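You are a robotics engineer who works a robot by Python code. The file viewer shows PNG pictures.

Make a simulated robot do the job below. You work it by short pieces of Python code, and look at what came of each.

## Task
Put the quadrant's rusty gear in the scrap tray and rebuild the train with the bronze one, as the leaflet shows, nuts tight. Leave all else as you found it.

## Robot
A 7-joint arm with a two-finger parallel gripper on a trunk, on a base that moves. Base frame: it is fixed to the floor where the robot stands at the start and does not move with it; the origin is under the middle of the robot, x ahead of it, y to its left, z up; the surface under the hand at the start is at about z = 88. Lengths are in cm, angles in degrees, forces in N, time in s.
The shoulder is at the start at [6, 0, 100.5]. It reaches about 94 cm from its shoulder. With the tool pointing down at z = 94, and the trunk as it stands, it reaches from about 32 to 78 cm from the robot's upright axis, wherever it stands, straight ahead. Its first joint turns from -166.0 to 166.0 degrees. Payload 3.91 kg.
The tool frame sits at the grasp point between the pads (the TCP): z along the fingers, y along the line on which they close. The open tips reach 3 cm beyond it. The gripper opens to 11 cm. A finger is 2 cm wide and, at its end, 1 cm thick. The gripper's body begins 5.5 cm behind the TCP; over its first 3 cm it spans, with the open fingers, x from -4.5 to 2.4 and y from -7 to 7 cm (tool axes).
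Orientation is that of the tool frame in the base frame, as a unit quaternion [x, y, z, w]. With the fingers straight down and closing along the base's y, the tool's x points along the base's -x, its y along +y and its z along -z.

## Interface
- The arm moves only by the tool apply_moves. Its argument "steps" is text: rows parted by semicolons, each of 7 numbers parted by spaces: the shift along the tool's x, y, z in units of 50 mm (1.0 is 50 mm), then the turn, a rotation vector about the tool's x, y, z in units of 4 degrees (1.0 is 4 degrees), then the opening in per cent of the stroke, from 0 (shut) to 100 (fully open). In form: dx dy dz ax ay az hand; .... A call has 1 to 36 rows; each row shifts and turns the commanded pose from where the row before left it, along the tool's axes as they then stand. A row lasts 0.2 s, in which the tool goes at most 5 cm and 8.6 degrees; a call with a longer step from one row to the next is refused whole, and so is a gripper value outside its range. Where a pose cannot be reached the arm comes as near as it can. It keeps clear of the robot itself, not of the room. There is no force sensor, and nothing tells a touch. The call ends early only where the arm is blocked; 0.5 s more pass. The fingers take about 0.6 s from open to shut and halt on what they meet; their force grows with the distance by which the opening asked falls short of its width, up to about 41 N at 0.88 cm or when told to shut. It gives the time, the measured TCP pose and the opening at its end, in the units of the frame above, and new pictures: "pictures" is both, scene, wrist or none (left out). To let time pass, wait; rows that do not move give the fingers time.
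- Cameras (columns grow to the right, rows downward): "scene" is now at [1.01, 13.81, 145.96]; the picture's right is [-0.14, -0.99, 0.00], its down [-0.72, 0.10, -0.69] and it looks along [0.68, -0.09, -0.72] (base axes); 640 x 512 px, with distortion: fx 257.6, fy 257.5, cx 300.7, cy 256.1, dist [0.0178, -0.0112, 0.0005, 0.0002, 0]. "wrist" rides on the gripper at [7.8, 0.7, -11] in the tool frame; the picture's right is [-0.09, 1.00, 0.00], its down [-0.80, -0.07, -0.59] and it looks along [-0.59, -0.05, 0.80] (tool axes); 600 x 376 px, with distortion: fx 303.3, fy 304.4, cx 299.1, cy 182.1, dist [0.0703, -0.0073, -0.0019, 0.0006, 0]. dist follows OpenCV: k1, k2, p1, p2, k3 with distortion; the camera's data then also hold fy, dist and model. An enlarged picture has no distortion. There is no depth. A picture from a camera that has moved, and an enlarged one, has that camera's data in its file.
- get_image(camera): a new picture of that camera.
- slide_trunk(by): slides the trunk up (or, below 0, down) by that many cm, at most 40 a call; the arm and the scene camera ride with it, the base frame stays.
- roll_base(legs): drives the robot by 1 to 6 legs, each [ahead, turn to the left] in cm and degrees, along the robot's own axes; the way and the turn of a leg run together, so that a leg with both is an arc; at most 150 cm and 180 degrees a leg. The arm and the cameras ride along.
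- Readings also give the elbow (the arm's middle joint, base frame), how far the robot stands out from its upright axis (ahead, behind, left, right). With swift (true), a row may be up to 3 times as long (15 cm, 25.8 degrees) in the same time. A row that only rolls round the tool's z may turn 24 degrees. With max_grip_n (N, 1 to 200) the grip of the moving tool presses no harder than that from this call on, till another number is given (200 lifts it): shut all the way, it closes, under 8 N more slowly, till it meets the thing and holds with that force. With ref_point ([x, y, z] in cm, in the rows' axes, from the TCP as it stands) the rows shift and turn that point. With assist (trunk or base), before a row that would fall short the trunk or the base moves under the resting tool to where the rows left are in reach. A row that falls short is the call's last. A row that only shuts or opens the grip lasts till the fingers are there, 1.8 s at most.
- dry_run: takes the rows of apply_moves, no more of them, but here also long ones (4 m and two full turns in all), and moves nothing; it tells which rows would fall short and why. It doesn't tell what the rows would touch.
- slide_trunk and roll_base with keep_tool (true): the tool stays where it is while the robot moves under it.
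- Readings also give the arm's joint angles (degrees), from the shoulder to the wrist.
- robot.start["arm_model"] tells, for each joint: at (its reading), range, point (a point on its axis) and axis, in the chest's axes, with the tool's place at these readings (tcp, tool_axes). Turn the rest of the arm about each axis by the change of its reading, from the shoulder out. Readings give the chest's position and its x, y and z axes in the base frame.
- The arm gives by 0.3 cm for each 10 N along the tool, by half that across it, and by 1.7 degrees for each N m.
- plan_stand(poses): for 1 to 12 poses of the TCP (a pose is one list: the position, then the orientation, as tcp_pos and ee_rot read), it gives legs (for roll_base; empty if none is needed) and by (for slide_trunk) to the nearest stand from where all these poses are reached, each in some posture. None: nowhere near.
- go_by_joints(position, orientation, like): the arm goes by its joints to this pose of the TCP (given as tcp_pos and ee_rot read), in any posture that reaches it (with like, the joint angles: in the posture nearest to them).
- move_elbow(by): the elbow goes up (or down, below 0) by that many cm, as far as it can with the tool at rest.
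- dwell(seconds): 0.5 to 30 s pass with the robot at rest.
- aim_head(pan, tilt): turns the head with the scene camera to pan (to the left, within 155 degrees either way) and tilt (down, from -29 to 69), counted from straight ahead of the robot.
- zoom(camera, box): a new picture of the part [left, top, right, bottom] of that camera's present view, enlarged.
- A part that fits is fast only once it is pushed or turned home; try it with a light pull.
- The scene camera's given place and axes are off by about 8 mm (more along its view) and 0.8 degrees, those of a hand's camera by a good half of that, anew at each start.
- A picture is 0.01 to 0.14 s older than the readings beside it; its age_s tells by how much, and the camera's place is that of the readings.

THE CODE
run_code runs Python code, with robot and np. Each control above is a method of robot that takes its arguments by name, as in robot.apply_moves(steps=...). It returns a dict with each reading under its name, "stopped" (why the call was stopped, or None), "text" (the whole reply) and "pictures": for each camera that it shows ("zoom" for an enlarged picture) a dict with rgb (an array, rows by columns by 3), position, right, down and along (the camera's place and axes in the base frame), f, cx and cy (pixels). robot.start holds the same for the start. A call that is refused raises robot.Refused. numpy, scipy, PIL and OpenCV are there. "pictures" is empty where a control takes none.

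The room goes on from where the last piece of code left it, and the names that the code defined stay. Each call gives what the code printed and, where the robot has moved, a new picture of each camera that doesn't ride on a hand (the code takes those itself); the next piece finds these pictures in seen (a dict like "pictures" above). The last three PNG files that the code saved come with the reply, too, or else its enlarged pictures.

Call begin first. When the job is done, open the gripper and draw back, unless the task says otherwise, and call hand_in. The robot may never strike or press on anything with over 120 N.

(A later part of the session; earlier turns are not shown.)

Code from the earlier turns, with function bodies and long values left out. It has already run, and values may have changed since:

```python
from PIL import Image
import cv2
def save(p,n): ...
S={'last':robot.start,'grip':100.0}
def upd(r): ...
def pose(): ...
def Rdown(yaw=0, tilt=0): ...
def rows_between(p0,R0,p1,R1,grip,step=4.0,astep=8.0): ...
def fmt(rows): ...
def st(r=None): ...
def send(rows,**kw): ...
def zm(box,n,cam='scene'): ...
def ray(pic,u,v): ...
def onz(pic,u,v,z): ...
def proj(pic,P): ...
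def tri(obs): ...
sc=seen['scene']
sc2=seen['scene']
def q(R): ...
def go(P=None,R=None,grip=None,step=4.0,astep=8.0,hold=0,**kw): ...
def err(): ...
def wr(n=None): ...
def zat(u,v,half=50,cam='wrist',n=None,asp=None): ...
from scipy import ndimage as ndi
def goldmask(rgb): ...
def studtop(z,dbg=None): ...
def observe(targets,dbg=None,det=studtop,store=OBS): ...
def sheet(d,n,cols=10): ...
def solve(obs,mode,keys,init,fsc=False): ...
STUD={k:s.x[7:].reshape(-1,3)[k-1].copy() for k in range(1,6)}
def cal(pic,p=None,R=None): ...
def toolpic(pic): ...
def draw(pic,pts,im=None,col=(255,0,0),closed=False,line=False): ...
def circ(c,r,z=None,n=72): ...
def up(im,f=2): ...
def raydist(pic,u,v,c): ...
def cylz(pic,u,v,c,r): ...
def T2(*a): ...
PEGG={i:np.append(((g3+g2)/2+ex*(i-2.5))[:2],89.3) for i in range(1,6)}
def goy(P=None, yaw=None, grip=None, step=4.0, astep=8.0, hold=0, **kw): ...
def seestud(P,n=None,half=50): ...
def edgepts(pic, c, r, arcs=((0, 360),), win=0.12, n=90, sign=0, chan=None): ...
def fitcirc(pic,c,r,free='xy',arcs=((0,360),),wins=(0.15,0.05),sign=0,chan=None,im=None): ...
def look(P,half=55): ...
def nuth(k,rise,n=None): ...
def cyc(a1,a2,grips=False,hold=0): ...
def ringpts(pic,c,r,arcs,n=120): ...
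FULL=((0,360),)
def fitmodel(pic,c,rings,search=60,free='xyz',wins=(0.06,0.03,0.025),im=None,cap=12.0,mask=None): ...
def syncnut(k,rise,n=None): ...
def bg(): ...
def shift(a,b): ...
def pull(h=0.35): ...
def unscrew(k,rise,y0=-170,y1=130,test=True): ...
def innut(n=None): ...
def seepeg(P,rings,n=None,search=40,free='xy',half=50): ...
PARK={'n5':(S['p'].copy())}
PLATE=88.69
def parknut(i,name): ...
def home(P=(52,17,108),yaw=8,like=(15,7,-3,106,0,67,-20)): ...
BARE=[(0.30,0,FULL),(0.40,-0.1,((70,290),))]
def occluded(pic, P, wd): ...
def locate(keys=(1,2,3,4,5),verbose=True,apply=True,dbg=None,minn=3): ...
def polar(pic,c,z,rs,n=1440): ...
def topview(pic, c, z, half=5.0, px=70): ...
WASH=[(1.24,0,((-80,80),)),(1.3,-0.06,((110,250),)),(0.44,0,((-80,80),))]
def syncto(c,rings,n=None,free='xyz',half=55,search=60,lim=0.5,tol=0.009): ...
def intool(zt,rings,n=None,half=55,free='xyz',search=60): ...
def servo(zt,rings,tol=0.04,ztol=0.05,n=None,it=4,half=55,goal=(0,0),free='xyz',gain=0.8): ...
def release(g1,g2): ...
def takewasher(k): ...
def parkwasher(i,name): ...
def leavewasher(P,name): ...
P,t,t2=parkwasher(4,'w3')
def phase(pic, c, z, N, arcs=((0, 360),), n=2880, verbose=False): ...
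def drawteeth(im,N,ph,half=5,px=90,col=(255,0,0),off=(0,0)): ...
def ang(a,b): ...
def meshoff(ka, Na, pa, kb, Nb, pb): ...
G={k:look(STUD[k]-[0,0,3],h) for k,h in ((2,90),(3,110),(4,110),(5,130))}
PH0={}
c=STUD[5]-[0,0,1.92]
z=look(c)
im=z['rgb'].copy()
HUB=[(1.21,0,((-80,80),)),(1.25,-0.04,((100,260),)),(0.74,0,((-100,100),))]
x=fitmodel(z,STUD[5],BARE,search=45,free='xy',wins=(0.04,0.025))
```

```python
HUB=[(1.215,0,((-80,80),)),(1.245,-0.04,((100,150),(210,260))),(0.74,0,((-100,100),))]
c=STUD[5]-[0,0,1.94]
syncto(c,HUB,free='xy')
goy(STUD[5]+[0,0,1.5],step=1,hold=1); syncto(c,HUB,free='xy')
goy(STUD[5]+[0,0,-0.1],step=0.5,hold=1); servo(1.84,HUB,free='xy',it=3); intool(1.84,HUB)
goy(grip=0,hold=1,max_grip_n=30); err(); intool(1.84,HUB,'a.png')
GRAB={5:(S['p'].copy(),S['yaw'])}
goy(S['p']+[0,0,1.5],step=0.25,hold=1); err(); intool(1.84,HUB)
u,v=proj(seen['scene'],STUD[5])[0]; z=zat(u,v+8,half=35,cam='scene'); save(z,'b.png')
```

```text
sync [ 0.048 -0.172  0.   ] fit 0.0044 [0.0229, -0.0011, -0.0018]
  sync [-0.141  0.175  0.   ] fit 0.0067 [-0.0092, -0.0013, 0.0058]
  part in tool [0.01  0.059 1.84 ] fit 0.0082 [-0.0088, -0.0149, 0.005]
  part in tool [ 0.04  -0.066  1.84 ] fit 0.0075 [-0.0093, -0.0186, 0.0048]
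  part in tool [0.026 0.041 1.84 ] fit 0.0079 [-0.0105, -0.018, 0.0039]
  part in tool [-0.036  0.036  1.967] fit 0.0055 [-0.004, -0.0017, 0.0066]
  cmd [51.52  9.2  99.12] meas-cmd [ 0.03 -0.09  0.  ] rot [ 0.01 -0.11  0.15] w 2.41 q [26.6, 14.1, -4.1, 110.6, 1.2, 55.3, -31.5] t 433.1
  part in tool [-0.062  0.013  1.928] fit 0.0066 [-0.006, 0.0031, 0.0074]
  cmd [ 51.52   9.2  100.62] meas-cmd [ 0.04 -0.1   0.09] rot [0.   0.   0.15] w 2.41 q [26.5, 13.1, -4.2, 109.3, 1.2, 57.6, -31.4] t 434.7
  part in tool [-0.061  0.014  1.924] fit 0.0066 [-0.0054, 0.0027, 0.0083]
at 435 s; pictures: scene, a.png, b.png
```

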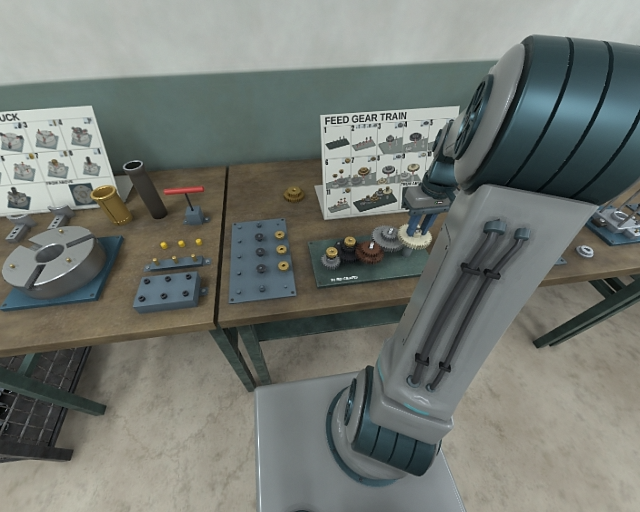

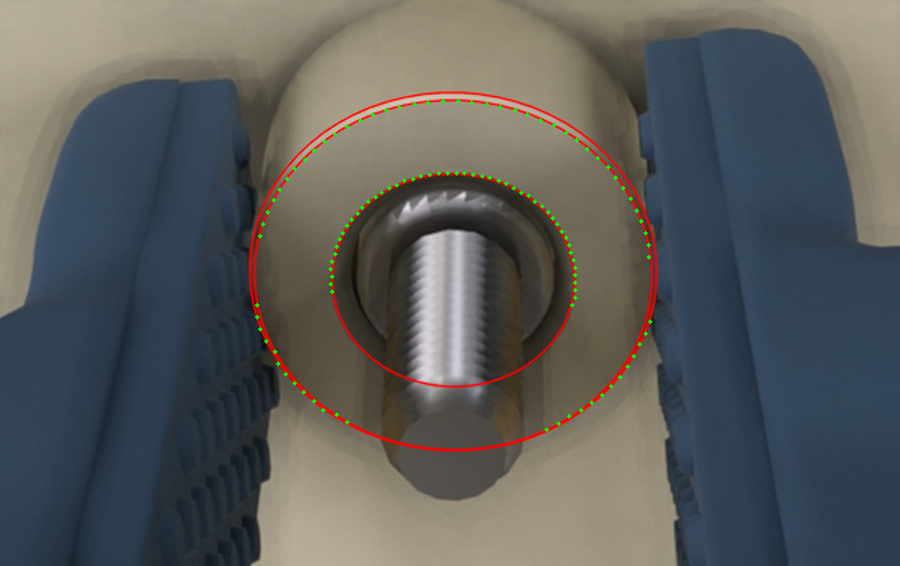

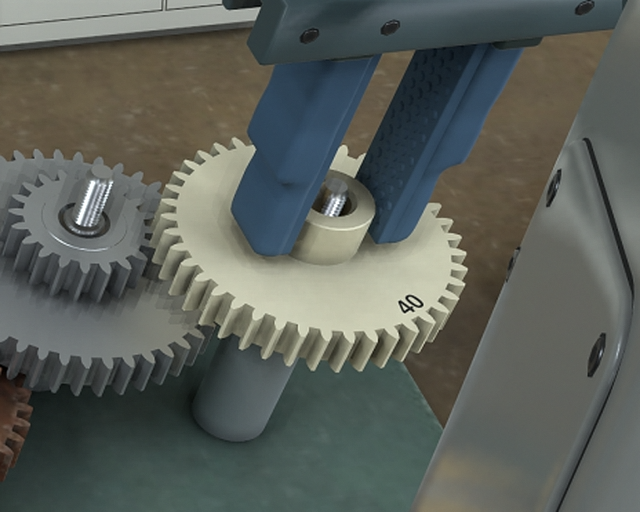

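```python
goy(S['p']+[0,0,4.5],step=0.5,hold=1); err()
HUBH=[(1.21,0,((-80,80),)),(1.245,-0.04,((110,250),)),(0.745,0,FULL)]
t=intool(1.93,HUBH)
im=topview(G[5],STUD[5],STUD[5][2]-4.6,5,90); drawteeth(im,40,PH0['5w']); Image.fromarray(im).save('a.png')
goy([S['p'][0],S['p'][1],108]); goy([45,45,108]); goy(PEGG[1]+[0,-6,10],hold=2); err()
GPEG=[(0.53,-0.03,FULL)]
wr('c.png'); P=seepeg(PEGG[1],GPEG,'b.png')
```

```text
cmd [ 51.52   9.2  105.12] meas-cmd [-0.07 -0.16  0.02] rot [ 0.01 -0.11  0.15] w 2.41 q [26.4, 10.3, -4.4, 105.0, 0.9, 64.6, -31.2] t 437.1
  part in tool [-0.046  0.014  1.896] fit 0.0041 [-0.0021, -0.0118, 0.0032]
  cmd [39.6  48.52 99.3 ] meas-cmd [-0.21 -0.17  0.08] rot [ 0.01 -0.11  0.15] w 2.41 q [-7.8, 4.3, 23.8, 123.5, -2.3, 52.4, 32.8] t 441.3
  seen-expected [0.127 0.061 0.   ] fit 0.0082 [0.0033]
at 441 s; pictures: scene, a.png, c.png, b.png
```

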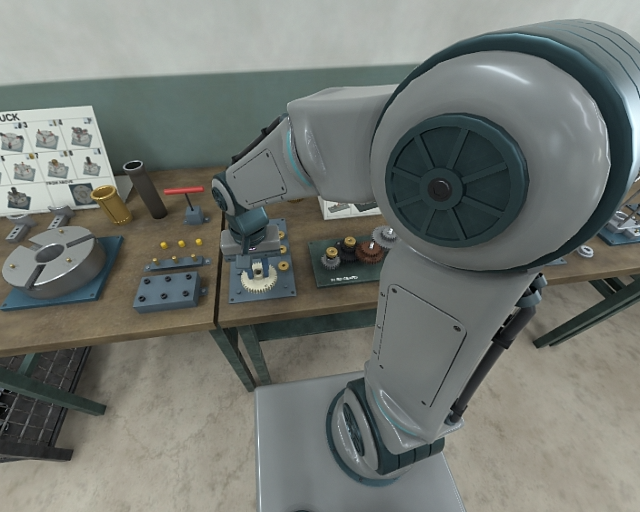

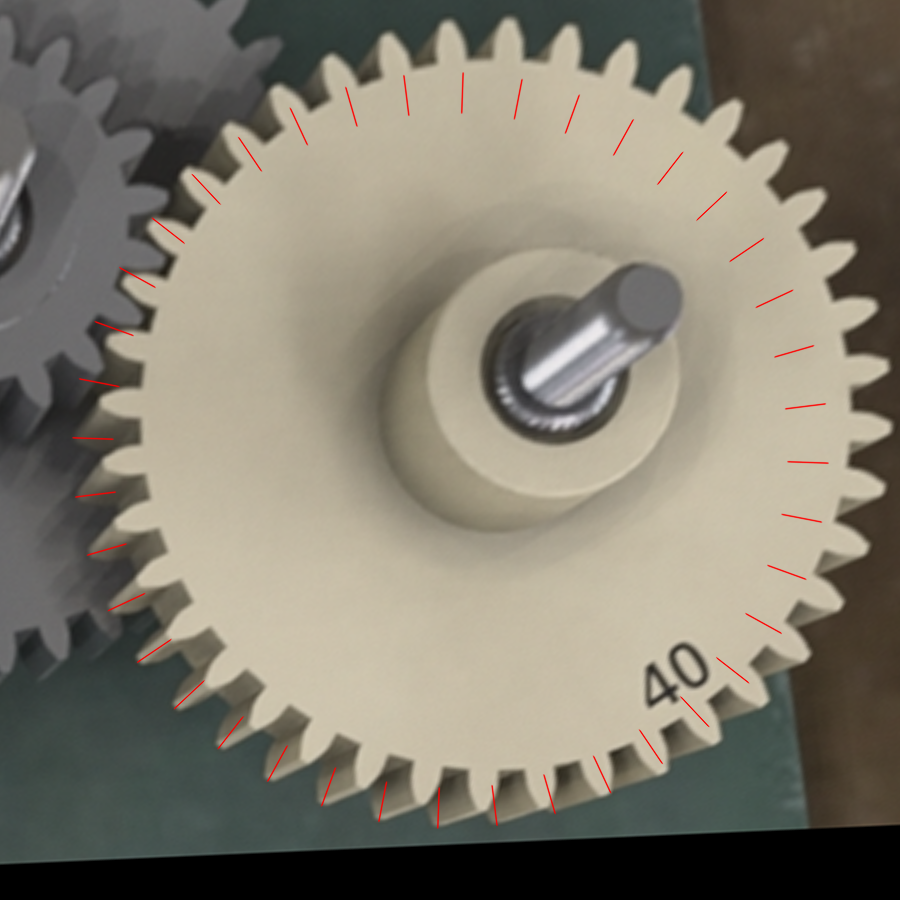

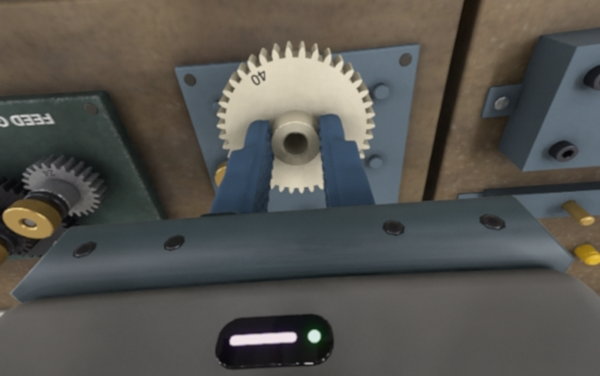

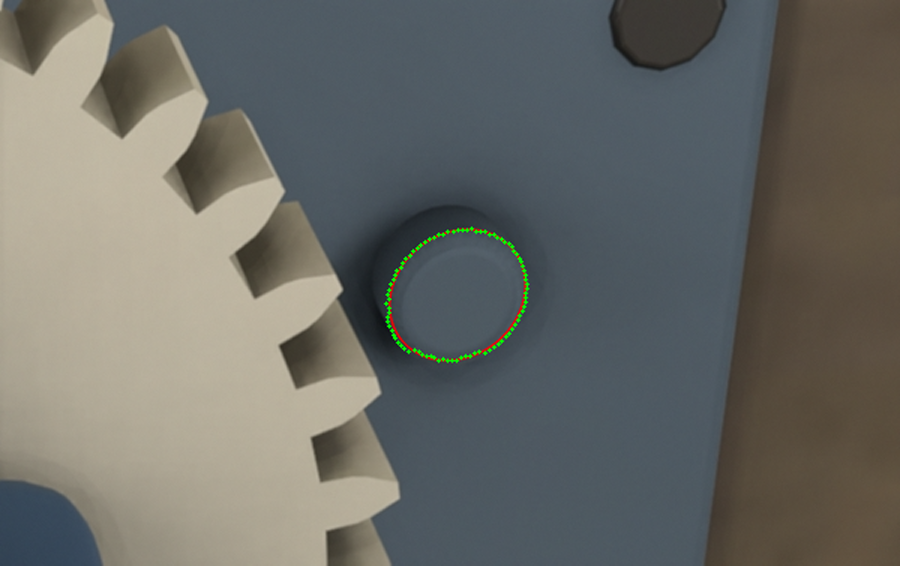

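```python
GPEG=[(0.545,-0.17,((-120,120),)),(0.55,-0.62,((-70,70),)),(0.40,0,FULL)]
P=seepeg(PEGG[1],GPEG,'b.png')
tgt=P-S['R'].apply([t[0],t[1],0]); tgt[2]=PLATE+1.92+2.66
goy(tgt+[0,0,5]); goy(tgt+[0,0,1.0],step=1.0,hold=2); err()
goy(tgt+[0,0,0.0],step=0.2,hold=2); err(); intool(1.93,HUBH)
u,v=proj(seen['scene'],P)[0]; z=zat(u,v-5,half=35,cam='scene'); save(z,'a.png')
```

```text
seen-expected [0.183 0.083 0.   ] fit 0.0132 [-0.006, 0.0239, 0.0003]
  cmd [39.74 54.58 94.27] meas-cmd [-0.06  0.02 -0.03] rot [ 0.01 -0.11  0.15] w 2.41 q [-12.1, 15.9, 28.6, 119.9, -10.5, 46.5, 46.9] t 443.5
  cmd [39.74 54.58 93.27] meas-cmd [-0.06 -0.1  -0.03] rot [-0.14  0.34  0.26] w 2.41 q [-12.5, 17.0, 28.3, 120.4, -11.1, 45.2, 47.4] t 445.0
  part in tool [-0.05   0.015  1.894] fit 0.0034 [-0.0024, -0.0033, 0.0027]
at 445 s; pictures: scene, b.png, a.png
```

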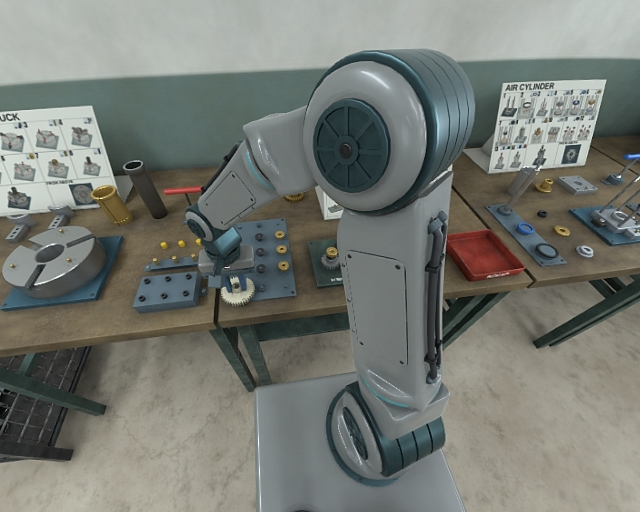

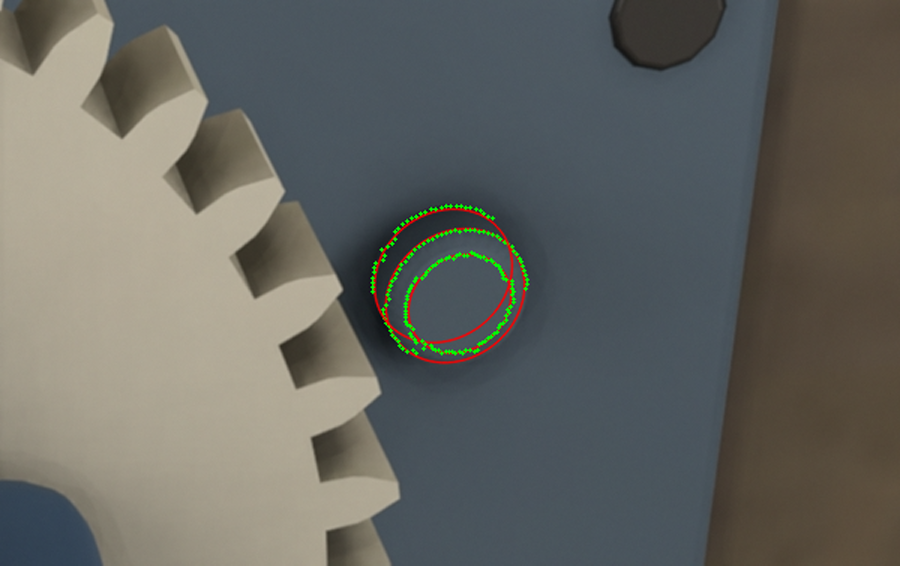

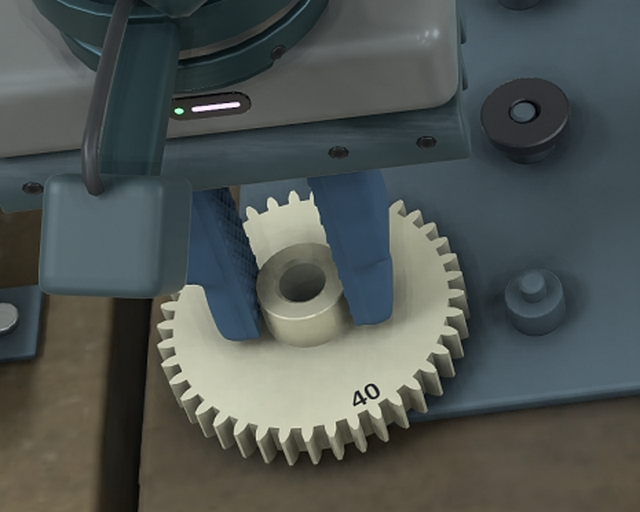

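```python
release(26,34); t=intool(1.93,HUBH); err()
goy(S['p']+[0,0,5],step=1.5,hold=1)
c=np.append(P[:2],PLATE+2.66); z=look(c); x=fitmodel(z,c,HUBH); PARK['g5']=x[0]; print(x)
z=look(c,120); print('phase',phase(z,x[0],x[0][2]-1.46,40,((100,280),)),PH0['5w'])
goy([S['p'][0],S['p'][1],107]); goy([53,17,107],grip=100,hold=2); locate()
wr('a.png')
g=look(STUD[4]-[0,0,3],110)
print(phase(g,STUD[4],STUD[4][2]-2.0,20),phase(g,STUD[4],STUD[4][2]-3.4,44,((-180,100),)),PH0)
```

```text
part in tool [0.034 0.083 2.058] fit 0.0036 [-0.0015, -0.0072, 0.0031]
  cmd [39.74 54.58 93.27] meas-cmd [-0.04 -0.1  -0.02] rot [-0.13  0.22  0.26] w 3.73 q [-12.4, 17.0, 28.2, 120.4, -11.1, 45.3, 47.3] t 446.8
(array([39.64971431, 54.58392059, 91.26799129]), 0.004763464177142129, [0.0226, -0.0184, -0.001])
phase (np.float64(7.218049605364486), np.float64(0.2756562714504448)) 7.082166009583761
  true-cmd [-0.058 -0.02  -0.01 ] from [2, 3, 4, 5] worst 0.030
(np.float64(5.859936818857424), np.float64(0.281746051117693)) (np.float64(0.9219322281028948), np.float64(0.29184355152796937)) {'2p': np.float64(11.994032519634903), '3w': np.float64(6.813465245726775), '3p': np.float64(1.7977989810807538), '4w': np.float64(0.9218134700764797), '4p': np.float64(5.713595972747496), '5w': np.float64(7.082166009583761)}
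at 452 s; pictures: scene, a.png
```

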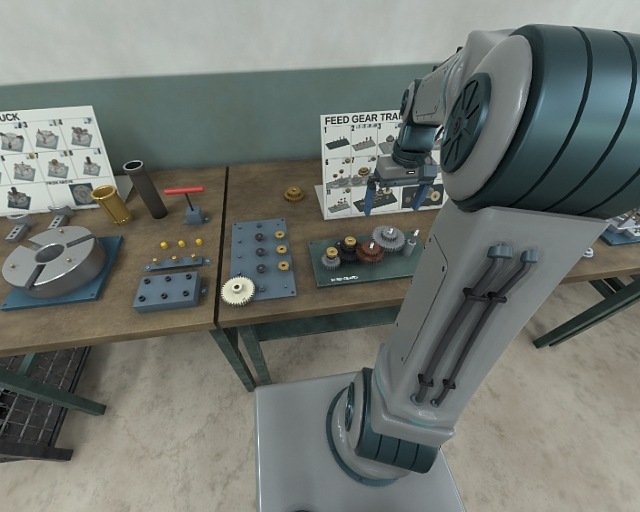

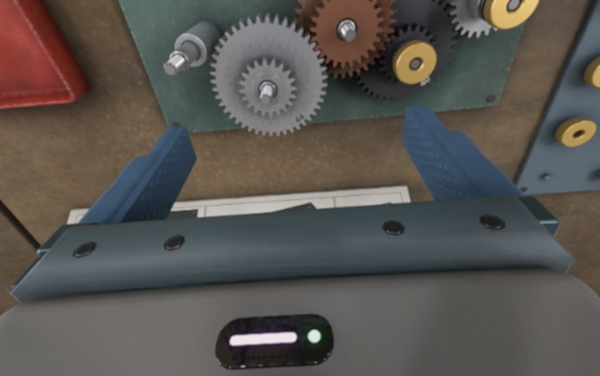

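```python
BORE=[(0.745,0,((-110,110),)),(1.24,0,((-60,60),))]
BORE1=[(0.745,0,((-115,115),))]
c=STUD[4]-[0,0,1.94]
goy(STUD[4]+[0,0,5],yaw=14.8,grip=50,hold=2); syncto(c,BORE1,free='xy',n='a.png',search=35)
goy(STUD[4]+[0,0,1.6],step=1,hold=1); syncto(c,BORE1,free='xy',search=35)
goy(STUD[4]+[0,0,-0.15],step=0.5,hold=1); servo(1.79,BORE1,free='xy',it=3,tol=0.06,n='b.png'); err()
u,v=proj(seen['scene'],STUD[4])[0]; z=zat(u,v+8,half=35,cam='scene'); save(z,'c.png')
```

```text
sync [0.027 0.035 0.   ] fit 0.0011 [0.0]
  sync [-0.013 -0.047  0.   ] fit 0.0016 [0.0009]
  part in tool [0.017 0.05  1.79 ] fit 0.0016 [-0.0016]
  cmd [53.6  14.84 97.66] meas-cmd [ 0.03 -0.09 -0.02] rot [-0.1  -0.13  0.02] w 5.46 q [22.5, 15.4, 0.1, 111.4, 0.0, 53.2, -29.4] t 455.7
at 456 s; pictures: scene, a.png, b.png, c.png
```

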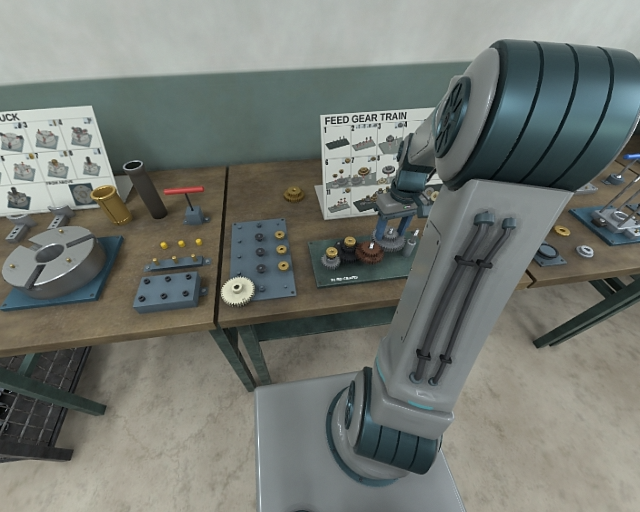

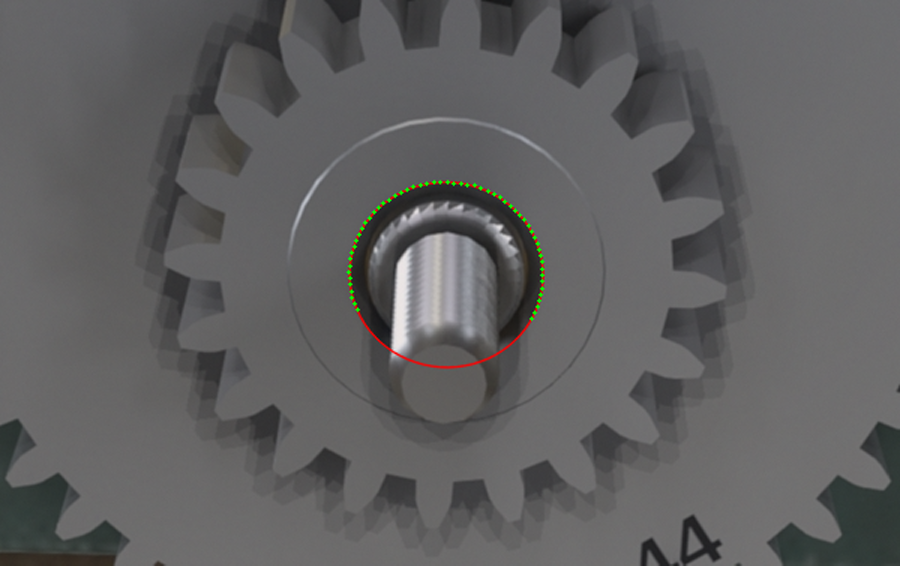

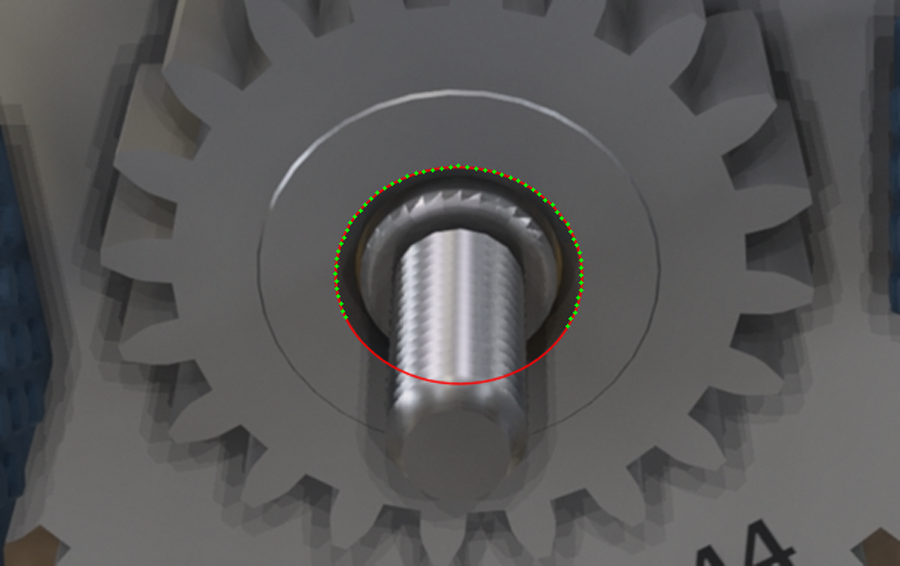

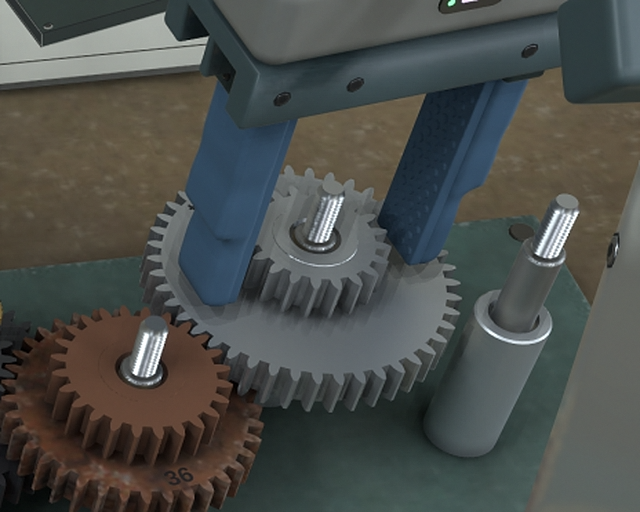

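```python
goy(grip=0,hold=1,max_grip_n=30); err(); intool(1.79,BORE1,free='xy',search=35)
GRAB[4]=(S['p'].copy(),S['yaw'])
goy(S['p']+[0,0,1.5],step=0.25,hold=1); err(); intool(1.79,BORE1,free='xy',search=35)
u,v=proj(seen['scene'],STUD[4])[0]; z=zat(u,v+8,half=35,cam='scene'); save(z,'a.png')
assert abs(S['last']['tcp_pos'][2]-S['p'][2])<0.3
goy(S['p']+[0,0,5.5],step=0.5,hold=1); err()
BOREH=[(0.745,0,FULL),(1.24,0,((-60,60),))]
t=intool(1.79,BOREH,free='xy',n='b.png'); wr('c.png');
```

```text
cmd [53.6  14.84 97.66] meas-cmd [ 0.02 -0.07 -0.02] rot [-0.1  -0.13  0.15] w 4.27 q [22.5, 15.4, 0.1, 111.4, 0.0, 53.2, -29.3] t 456.9
  part in tool [0.019 0.021 1.79 ] fit 0.0017 [-0.0016]
  cmd [53.6  14.84 99.16] meas-cmd [-0.1  -0.13  0.02] rot [0.   0.   0.15] w 4.27 q [22.5, 14.4, 0.1, 110.1, 0.0, 55.5, -29.4] t 458.5
  part in tool [0.02  0.021 1.79 ] fit 0.0020 [-0.0015]
  cmd [ 53.6   14.84 104.66] meas-cmd [ 0.01 -0.09  0.04] rot [-0.1  -0.13  0.15] w 4.27 q [22.3, 11.0, 0.0, 104.9, 0.1, 64.1, -29.3] t 461.0
  part in tool [0.019 0.02  1.79 ] fit 0.0025 [-0.0008, -0.0075]
at 461 s; pictures: scene, a.png, b.png, c.png
```

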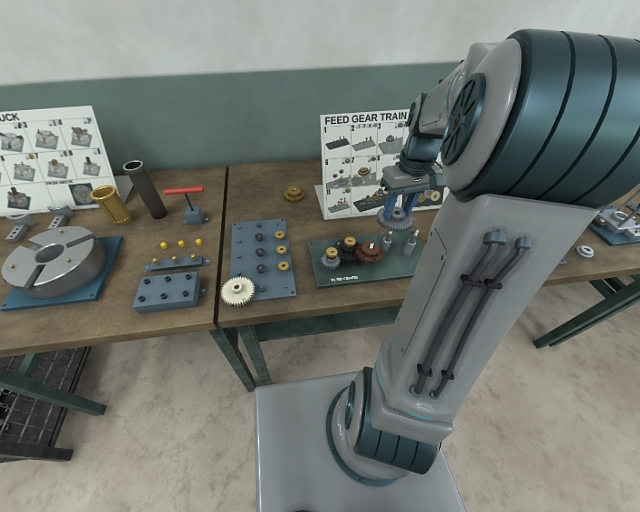

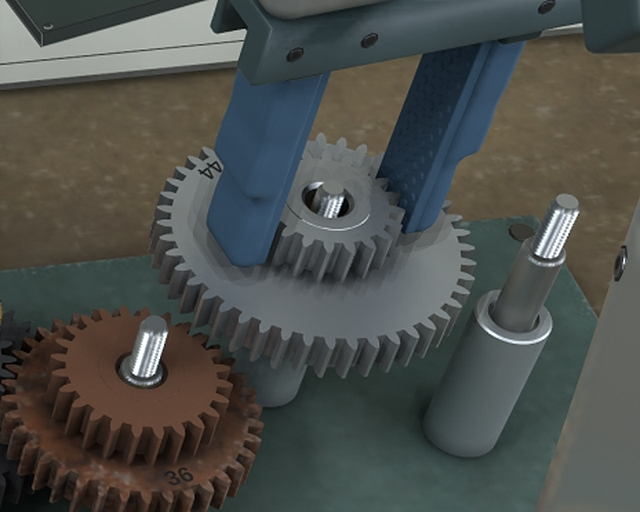

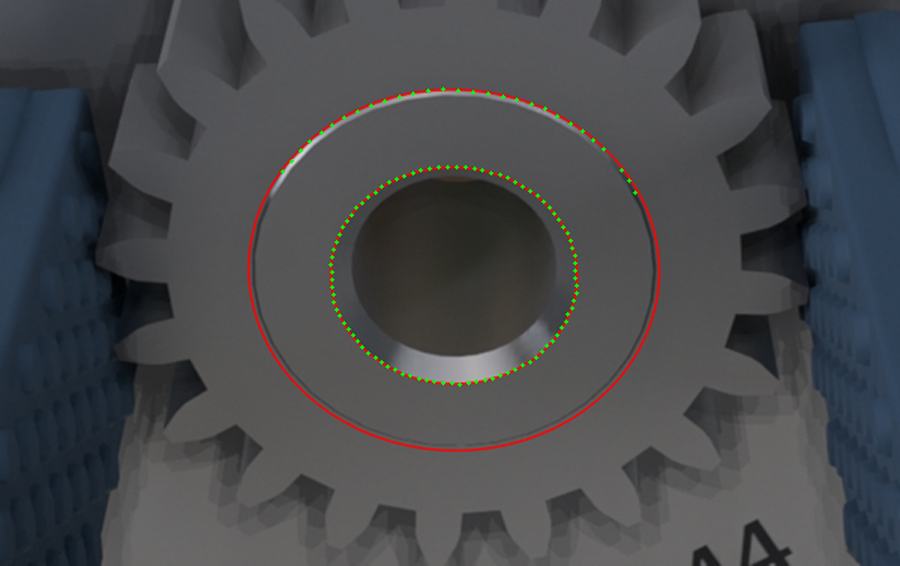

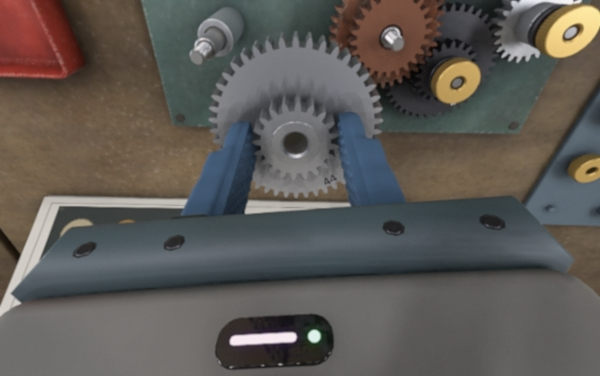

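```python
print('lever end',tri([(sc,83,220),(sc2,206,173)]).round(1),'lever block',tri([(sc,85,245),(sc2,203,196)]).round(1),'leaflet top left',tri([(sc,198,140),(sc2,314,104)]).round(1),'leaflet bottom left',tri([(sc,221,239),(sc2,319,204)]).round(1), 'peg',PEGG[5].round(1))
goy([S['p'][0],S['p'][1],108]); goy([55,45,108]); goy(PEGG[5]+[0,-7.5,10],hold=2); err()
wr('c.png'); P=seepeg(PEGG[5],GPEG,'b.png')
```

```text
lever end [67.3 67.2 99.9] lever block [64.6 69.4 93. ] leaflet top left [ 82.4  33.4 114.3] leaflet bottom left [66.4 31.1 88.6] peg [63.3 57.7 89.3]
  cmd [63.28 50.19 99.3 ] meas-cmd [ 0.13 -0.15 -0.21] rot [-0.11 -0.01  0.15] w 4.27 q [-6.9, 34.1, 15.6, 80.1, -9.4, 67.0, 16.6] t 465.7
  seen-expected [0.219 0.306 0.   ] fit 0.0094 [-0.0098, 0.0092, -0.0011]
at 466 s; pictures: scene, c.png, b.png
```

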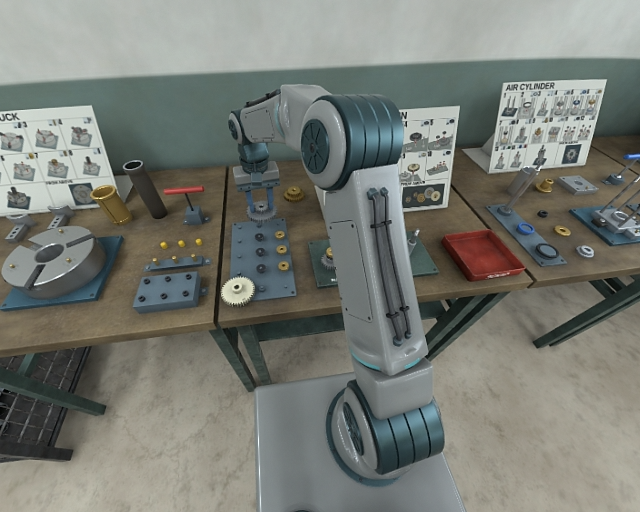

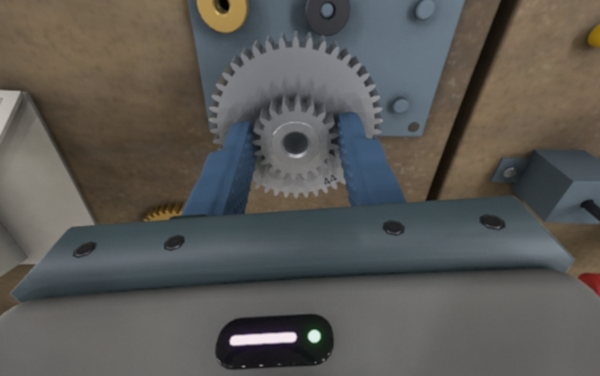

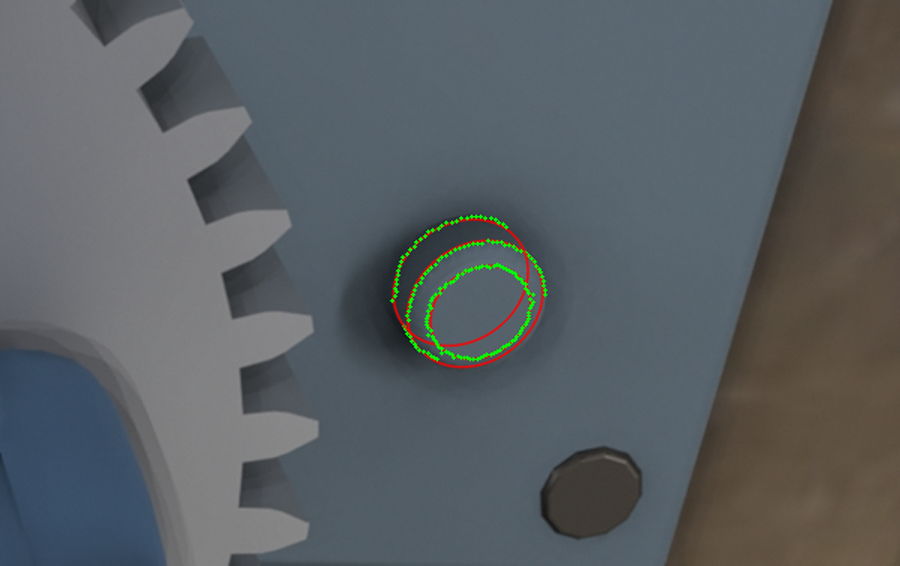

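```python
goy(yaw=68.8,astep=8)
P0=P.copy(); off=S['R'].apply([-1.0,6.8,0])
goy(P0+off*np.array([1,1,0])*(1 if off[0]>0 else -1)+[0,0,9.5],hold=2); err()
wr('c.png'); P=seepeg(P0,GPEG,'b.png'); print(P)
z=look(PARK['w3']); save(z,'a.png'); x=fitmodel(z,PARK['w3'],WASH); print(x)
```

```text
cmd [69.48 54.6  98.8 ] meas-cmd [ 0.08 -0.12 -0.11] rot [-0.06  0.09  0.01] w 4.27 q [-6.9, 48.9, 24.8, 56.2, -18.8, 78.4, -33.0] t 469.4
  seen-expected [-0.175 -0.09   0.   ] fit 0.0104 [-0.0043, -0.0006, -0.0022]
[63.32584961 57.90329317 89.3       ]
numpy/_core/fromnumeric.py:3860: RuntimeWarning: Mean of empty slice.
  return _methods._mean(a, axis=axis, dtype=dtype,
numpy/_core/_methods.py:144: RuntimeWarning: invalid value encountered in scalar divide
  ret = ret.dtype.type(ret / rcount)
(array([58.72853155, 50.4275759 , 90.03977463]), nan, [None, None, None])
at 469 s; pictures: scene, c.png, b.png, a.png
```

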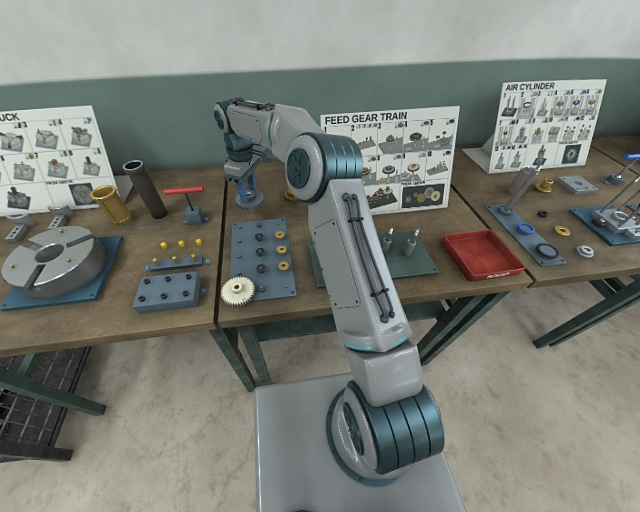

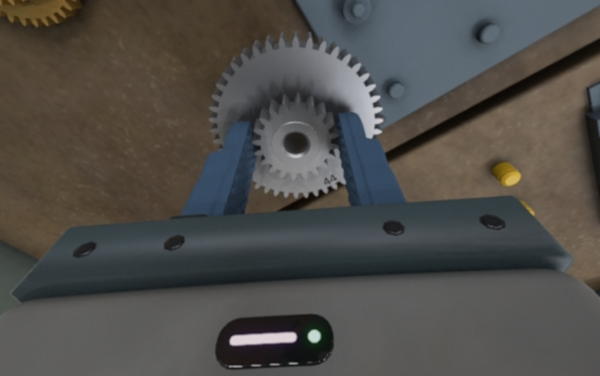

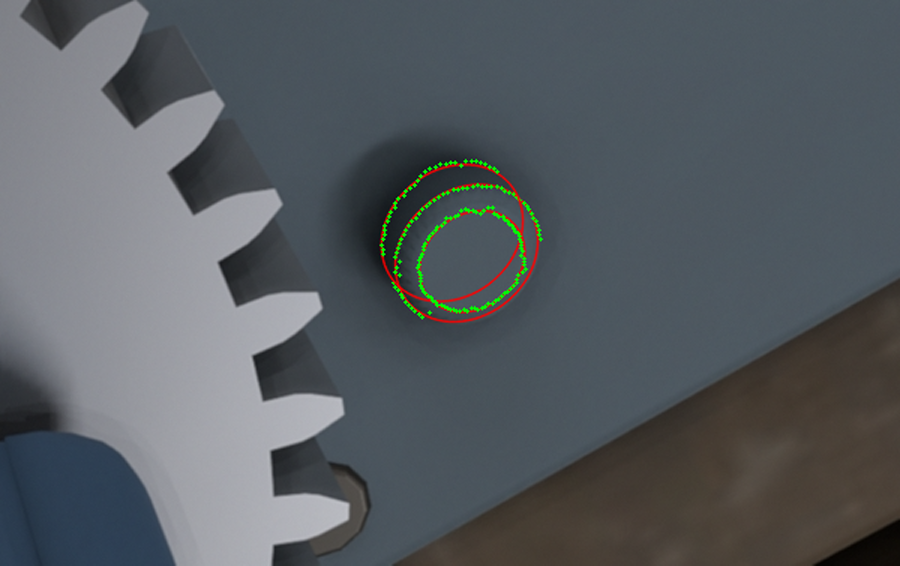

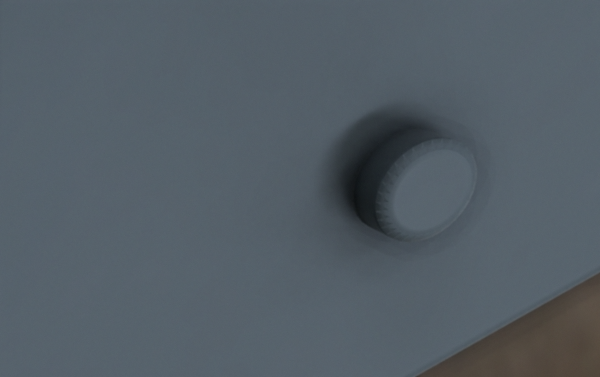

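```python
P=0.65*P+0.35*P0
tgt=P-S['R'].apply([t[0],t[1],0]); tgt[2]=PLATE+1.79+2.66
goy(tgt+[0,0,5]); goy(tgt+[0,0,1.0],step=1.0,hold=2); err()
goy(tgt+[0,0,0.05],step=0.2,hold=2); err(); intool(1.79,BOREH,free='xy')
u,v=proj(seen['scene'],P)[0]; z=zat(u,v-10,half=45,cam='scene'); save(z,'a.png'); wr('b.png');
```

```text
cmd [63.41 57.94 94.14] meas-cmd [ 0.09 -0.05  0.01] rot [-0.06  0.09  0.01] w 4.27 q [-9.4, 44.4, 24.6, 72.9, -18.5, 66.7, -25.6] t 471.5
  cmd [63.41 57.94 93.19] meas-cmd [0.07 0.01 0.02] rot [-0.13  0.19 -0.15] w 4.27 q [-9.4, 44.9, 24.4, 73.5, -18.7, 65.7, -25.4] t 473.0
  part in tool [0.017 0.02  1.79 ] fit 0.0026 [-0.0009, -0.007]
at 473 s; pictures: scene, a.png, b.png
```

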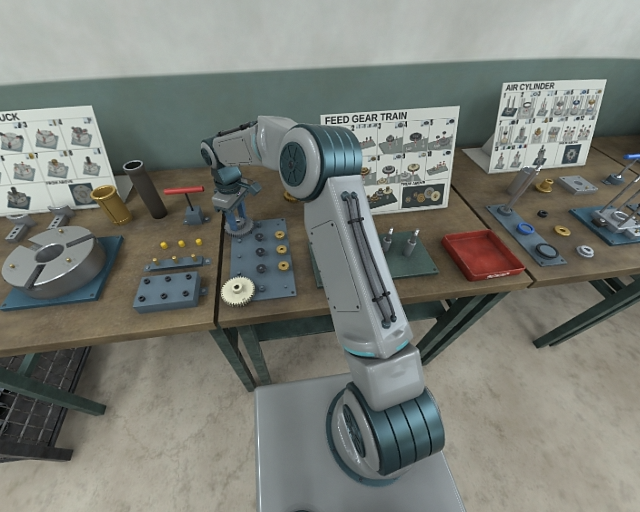

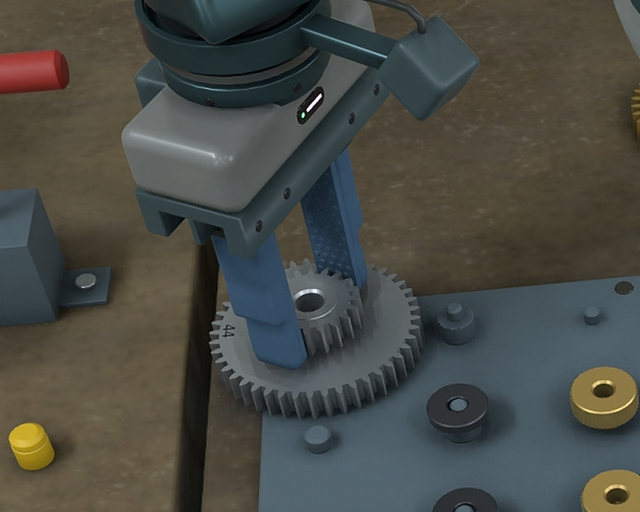

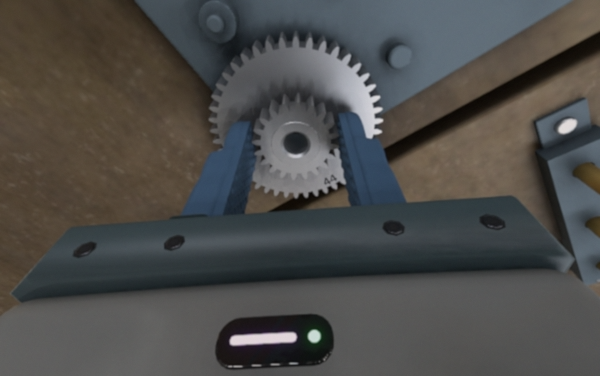

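```python
release(43,50); t=intool(1.8,BOREH,free='xy'); err()
PARK['g4']=S['p']+S['R'].apply(t); PARK['g4tcp']=(S['p'].copy(),S['yaw'])
goy(S['p']+[0,0,5],step=1.5,hold=1)
z=look(PARK['g4']); print(fitmodel(z,PARK['g4'],BOREH,free='xy'),PARK['g4'])
goy(S['p']+[0,0,9]); goy([55,40,108],yaw=30); goy([52,19,107],yaw=8,grip=100,hold=2); locate(); wr('a.png')
g=look(STUD[3]-[0,0,3],110); print(phase(g,STUD[3],STUD[3][2]-2.0,24),PH0['3p'])
c=STUD[3]-[0,0,1.94]
goy(STUD[3]+[0,0,7],yaw=24.3,grip=56,hold=2); syncto(c,BORE1,free='xy',search=35)
goy(STUD[3]+[0,0,1.8],step=1,hold=1); syncto(c,BORE1,free='xy',search=35)
goy(STUD[3]+[0,0,-0.1],step=0.5,hold=1); servo(1.84,BORE1,free='xy',it=3,tol=0.06,n='b.png'); err()
u,v=proj(seen['scene'],STUD[3])[0]; z=zat(u,v+8,half=35,cam='scene'); save(z,'c.png')
```

```text
part in tool [0.092 0.028 1.8  ] fit 0.0027 [-0.0008, -0.0056]
  cmd [63.41 57.94 93.19] meas-cmd [0.09 0.06 0.01] rot [-0.13  0.19 -0.15] w 5.47 q [-9.5, 45.0, 24.4, 73.3, -18.7, 65.7, -25.4] t 474.4
(array([63.40122632, 57.87418565, 91.39      ]), 0.0033617344550343486, [-0.0018, -0.0075]) [63.35285245 57.86896599 91.39      ]
  true-cmd [ 0.084 -0.04   0.029] from [1, 2, 3, 4, 5] worst 0.022
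(np.float64(1.918531471435423), np.float64(0.28888190399742386)) 1.7977989810807538
  sync [-0.049 -0.046  0.   ] fit 0.0017 [0.0017]
  sync [-0.07  -0.029  0.   ] fit 0.0041 [0.0037]
  part in tool [-0.024 -0.102  1.84 ] fit 0.0042 [0.0037]
  part in tool [0.083 0.04  1.84 ] fit 0.0029 [0.0025]
  part in tool [-0.02  -0.004  1.84 ] fit 0.0025 [0.0025]
  cmd [49.63 20.36 96.29] meas-cmd [-0.02 -0.05 -0.06] rot [-0.22 -0.05  0.07] w 6.18 q [22.4, 10.4, 7.3, 121.6, -2.0, 48.1, -30.3] t 485.4
at 485 s; pictures: scene, a.png, b.png, c.png
```

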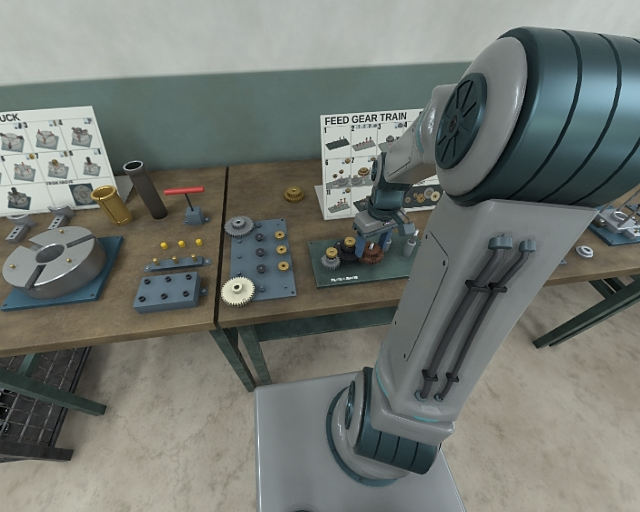

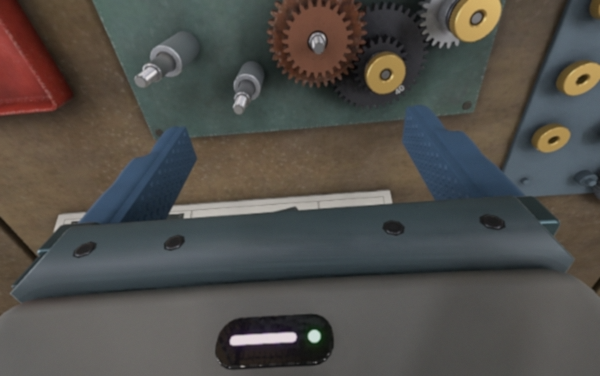

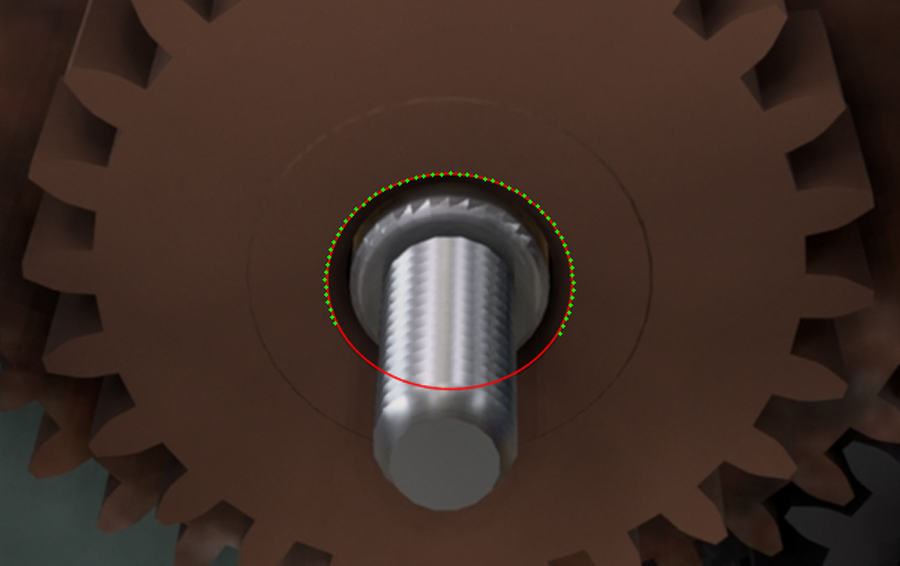

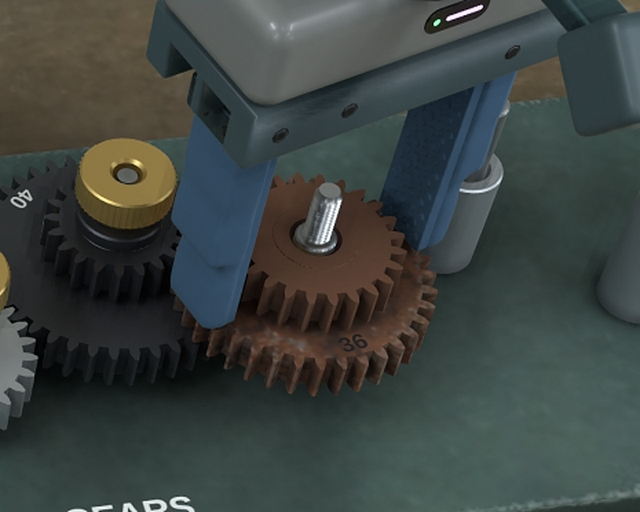

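```python
goy(grip=0,hold=1,max_grip_n=30); err(); intool(1.84,BORE1,free='xy',search=35)
GRAB[3]=(S['p'].copy(),S['yaw'])
goy(S['p']+[0,0,1.0],step=0.2,hold=1); err(); intool(1.84,BORE1,free='xy',search=35)
u,v=proj(seen['scene'],STUD[3])[0]; z=zat(u,v+8,half=35,cam='scene'); save(z,'a.png')
assert abs(S['last']['tcp_pos'][2]-S['p'][2])<0.3
goy(S['p']+[0,0,8.5],step=0.5,hold=1); err()
t=intool(1.84,BOREH,free='xy'); wr('c.png'); z=zat(u,v,half=45,cam='scene'); save(z,'b.png')
```

```text
cmd [49.63 20.36 96.29] meas-cmd [-0.01 -0.05 -0.06] rot [-0.22 -0.05  0.07] w 5.09 q [22.4, 10.4, 7.3, 121.6, -2.0, 48.1, -30.3] t 486.6
  part in tool [-0.016  0.008  1.84 ] fit 0.0030 [0.0025]
  cmd [49.63 20.36 97.29] meas-cmd [ 0.11 -0.05 -0.08] rot [-0.22 -0.05  0.07] w 5.09 q [22.4, 9.6, 7.3, 120.8, -1.8, 49.7, -30.5] t 488.0
  part in tool [-0.015  0.008  1.84 ] fit 0.0029 [0.0027]
  cmd [ 49.63  20.36 105.79] meas-cmd [ 0.08 -0.11 -0.11] rot [-0.22 -0.05  0.07] w 5.09 q [22.5, 3.6, 7.0, 112.7, -0.6, 63.8, -31.6] t 491.7
  part in tool [-0.021  0.002  1.84 ] fit 0.0080 [0.0067, -0.0135]
at 492 s; pictures: scene, a.png, c.png, b.png
```

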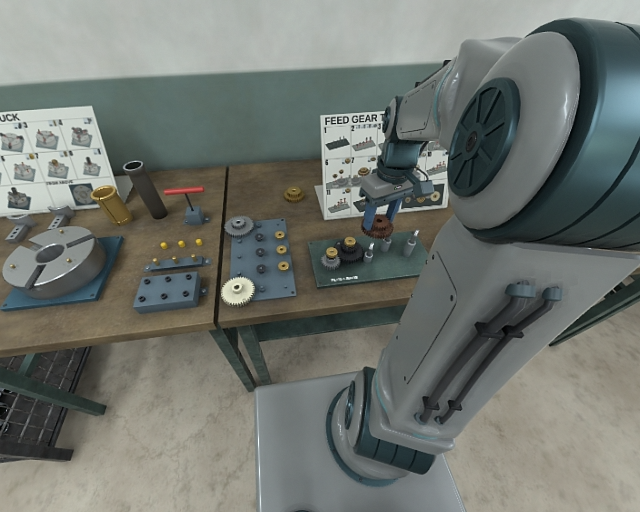

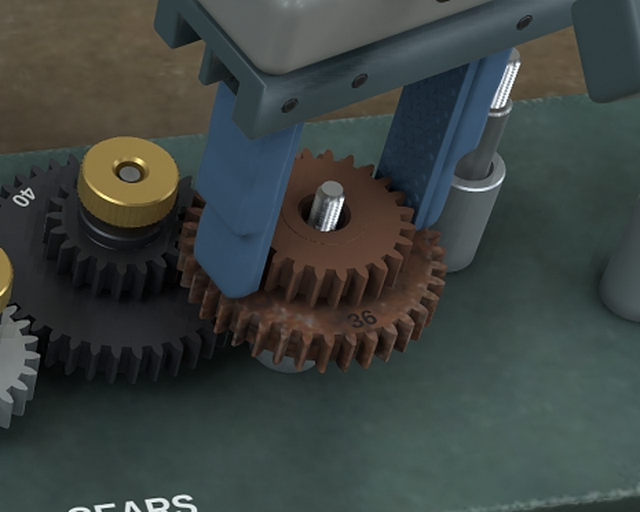

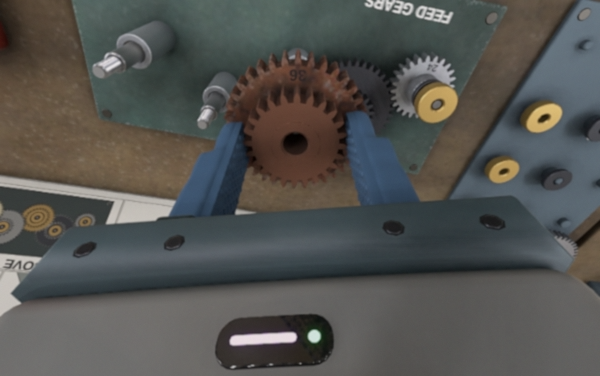

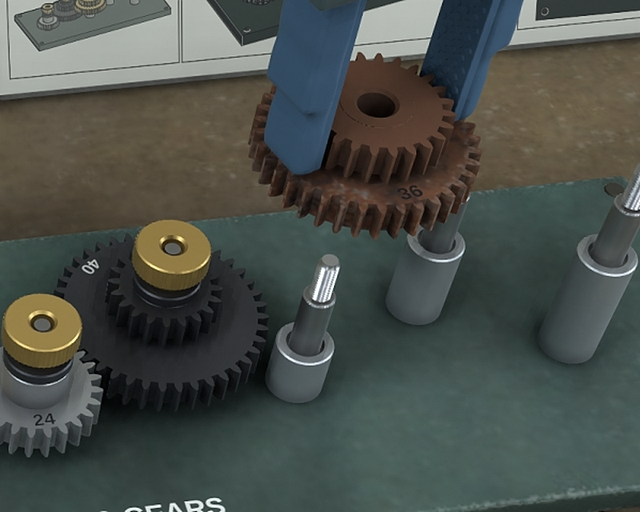

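```python
goy(S['p']+[0,0,2.5]); goy([52,-2,108],yaw=8,hold=2); err(); W1=cal(wr()); up(W1['rgb']).save('a.png')
goy([50,-19,105],hold=2); err(); W2=cal(wr()); up(W2['rgb']).save('b.png')
```

```text
cmd [ 52.  -2. 108.] meas-cmd [ 0.18 -0.2  -0.15] rot [-0.01  0.11 -0.2 ] w 5.09 q [40.3, 17.8, -2.2, 90.1, 0.7, 72.3, -42.4] t 494.0
  cmd [ 50. -19. 105.] meas-cmd [ 0.   -0.06 -0.01] rot [-0.01  0.11 -0.2 ] w 5.09 q [53.6, 34.4, -5.4, 69.0, 3.1, 76.9, -58.7] t 495.5
at 495 s; pictures: scene, a.png, b.png
```

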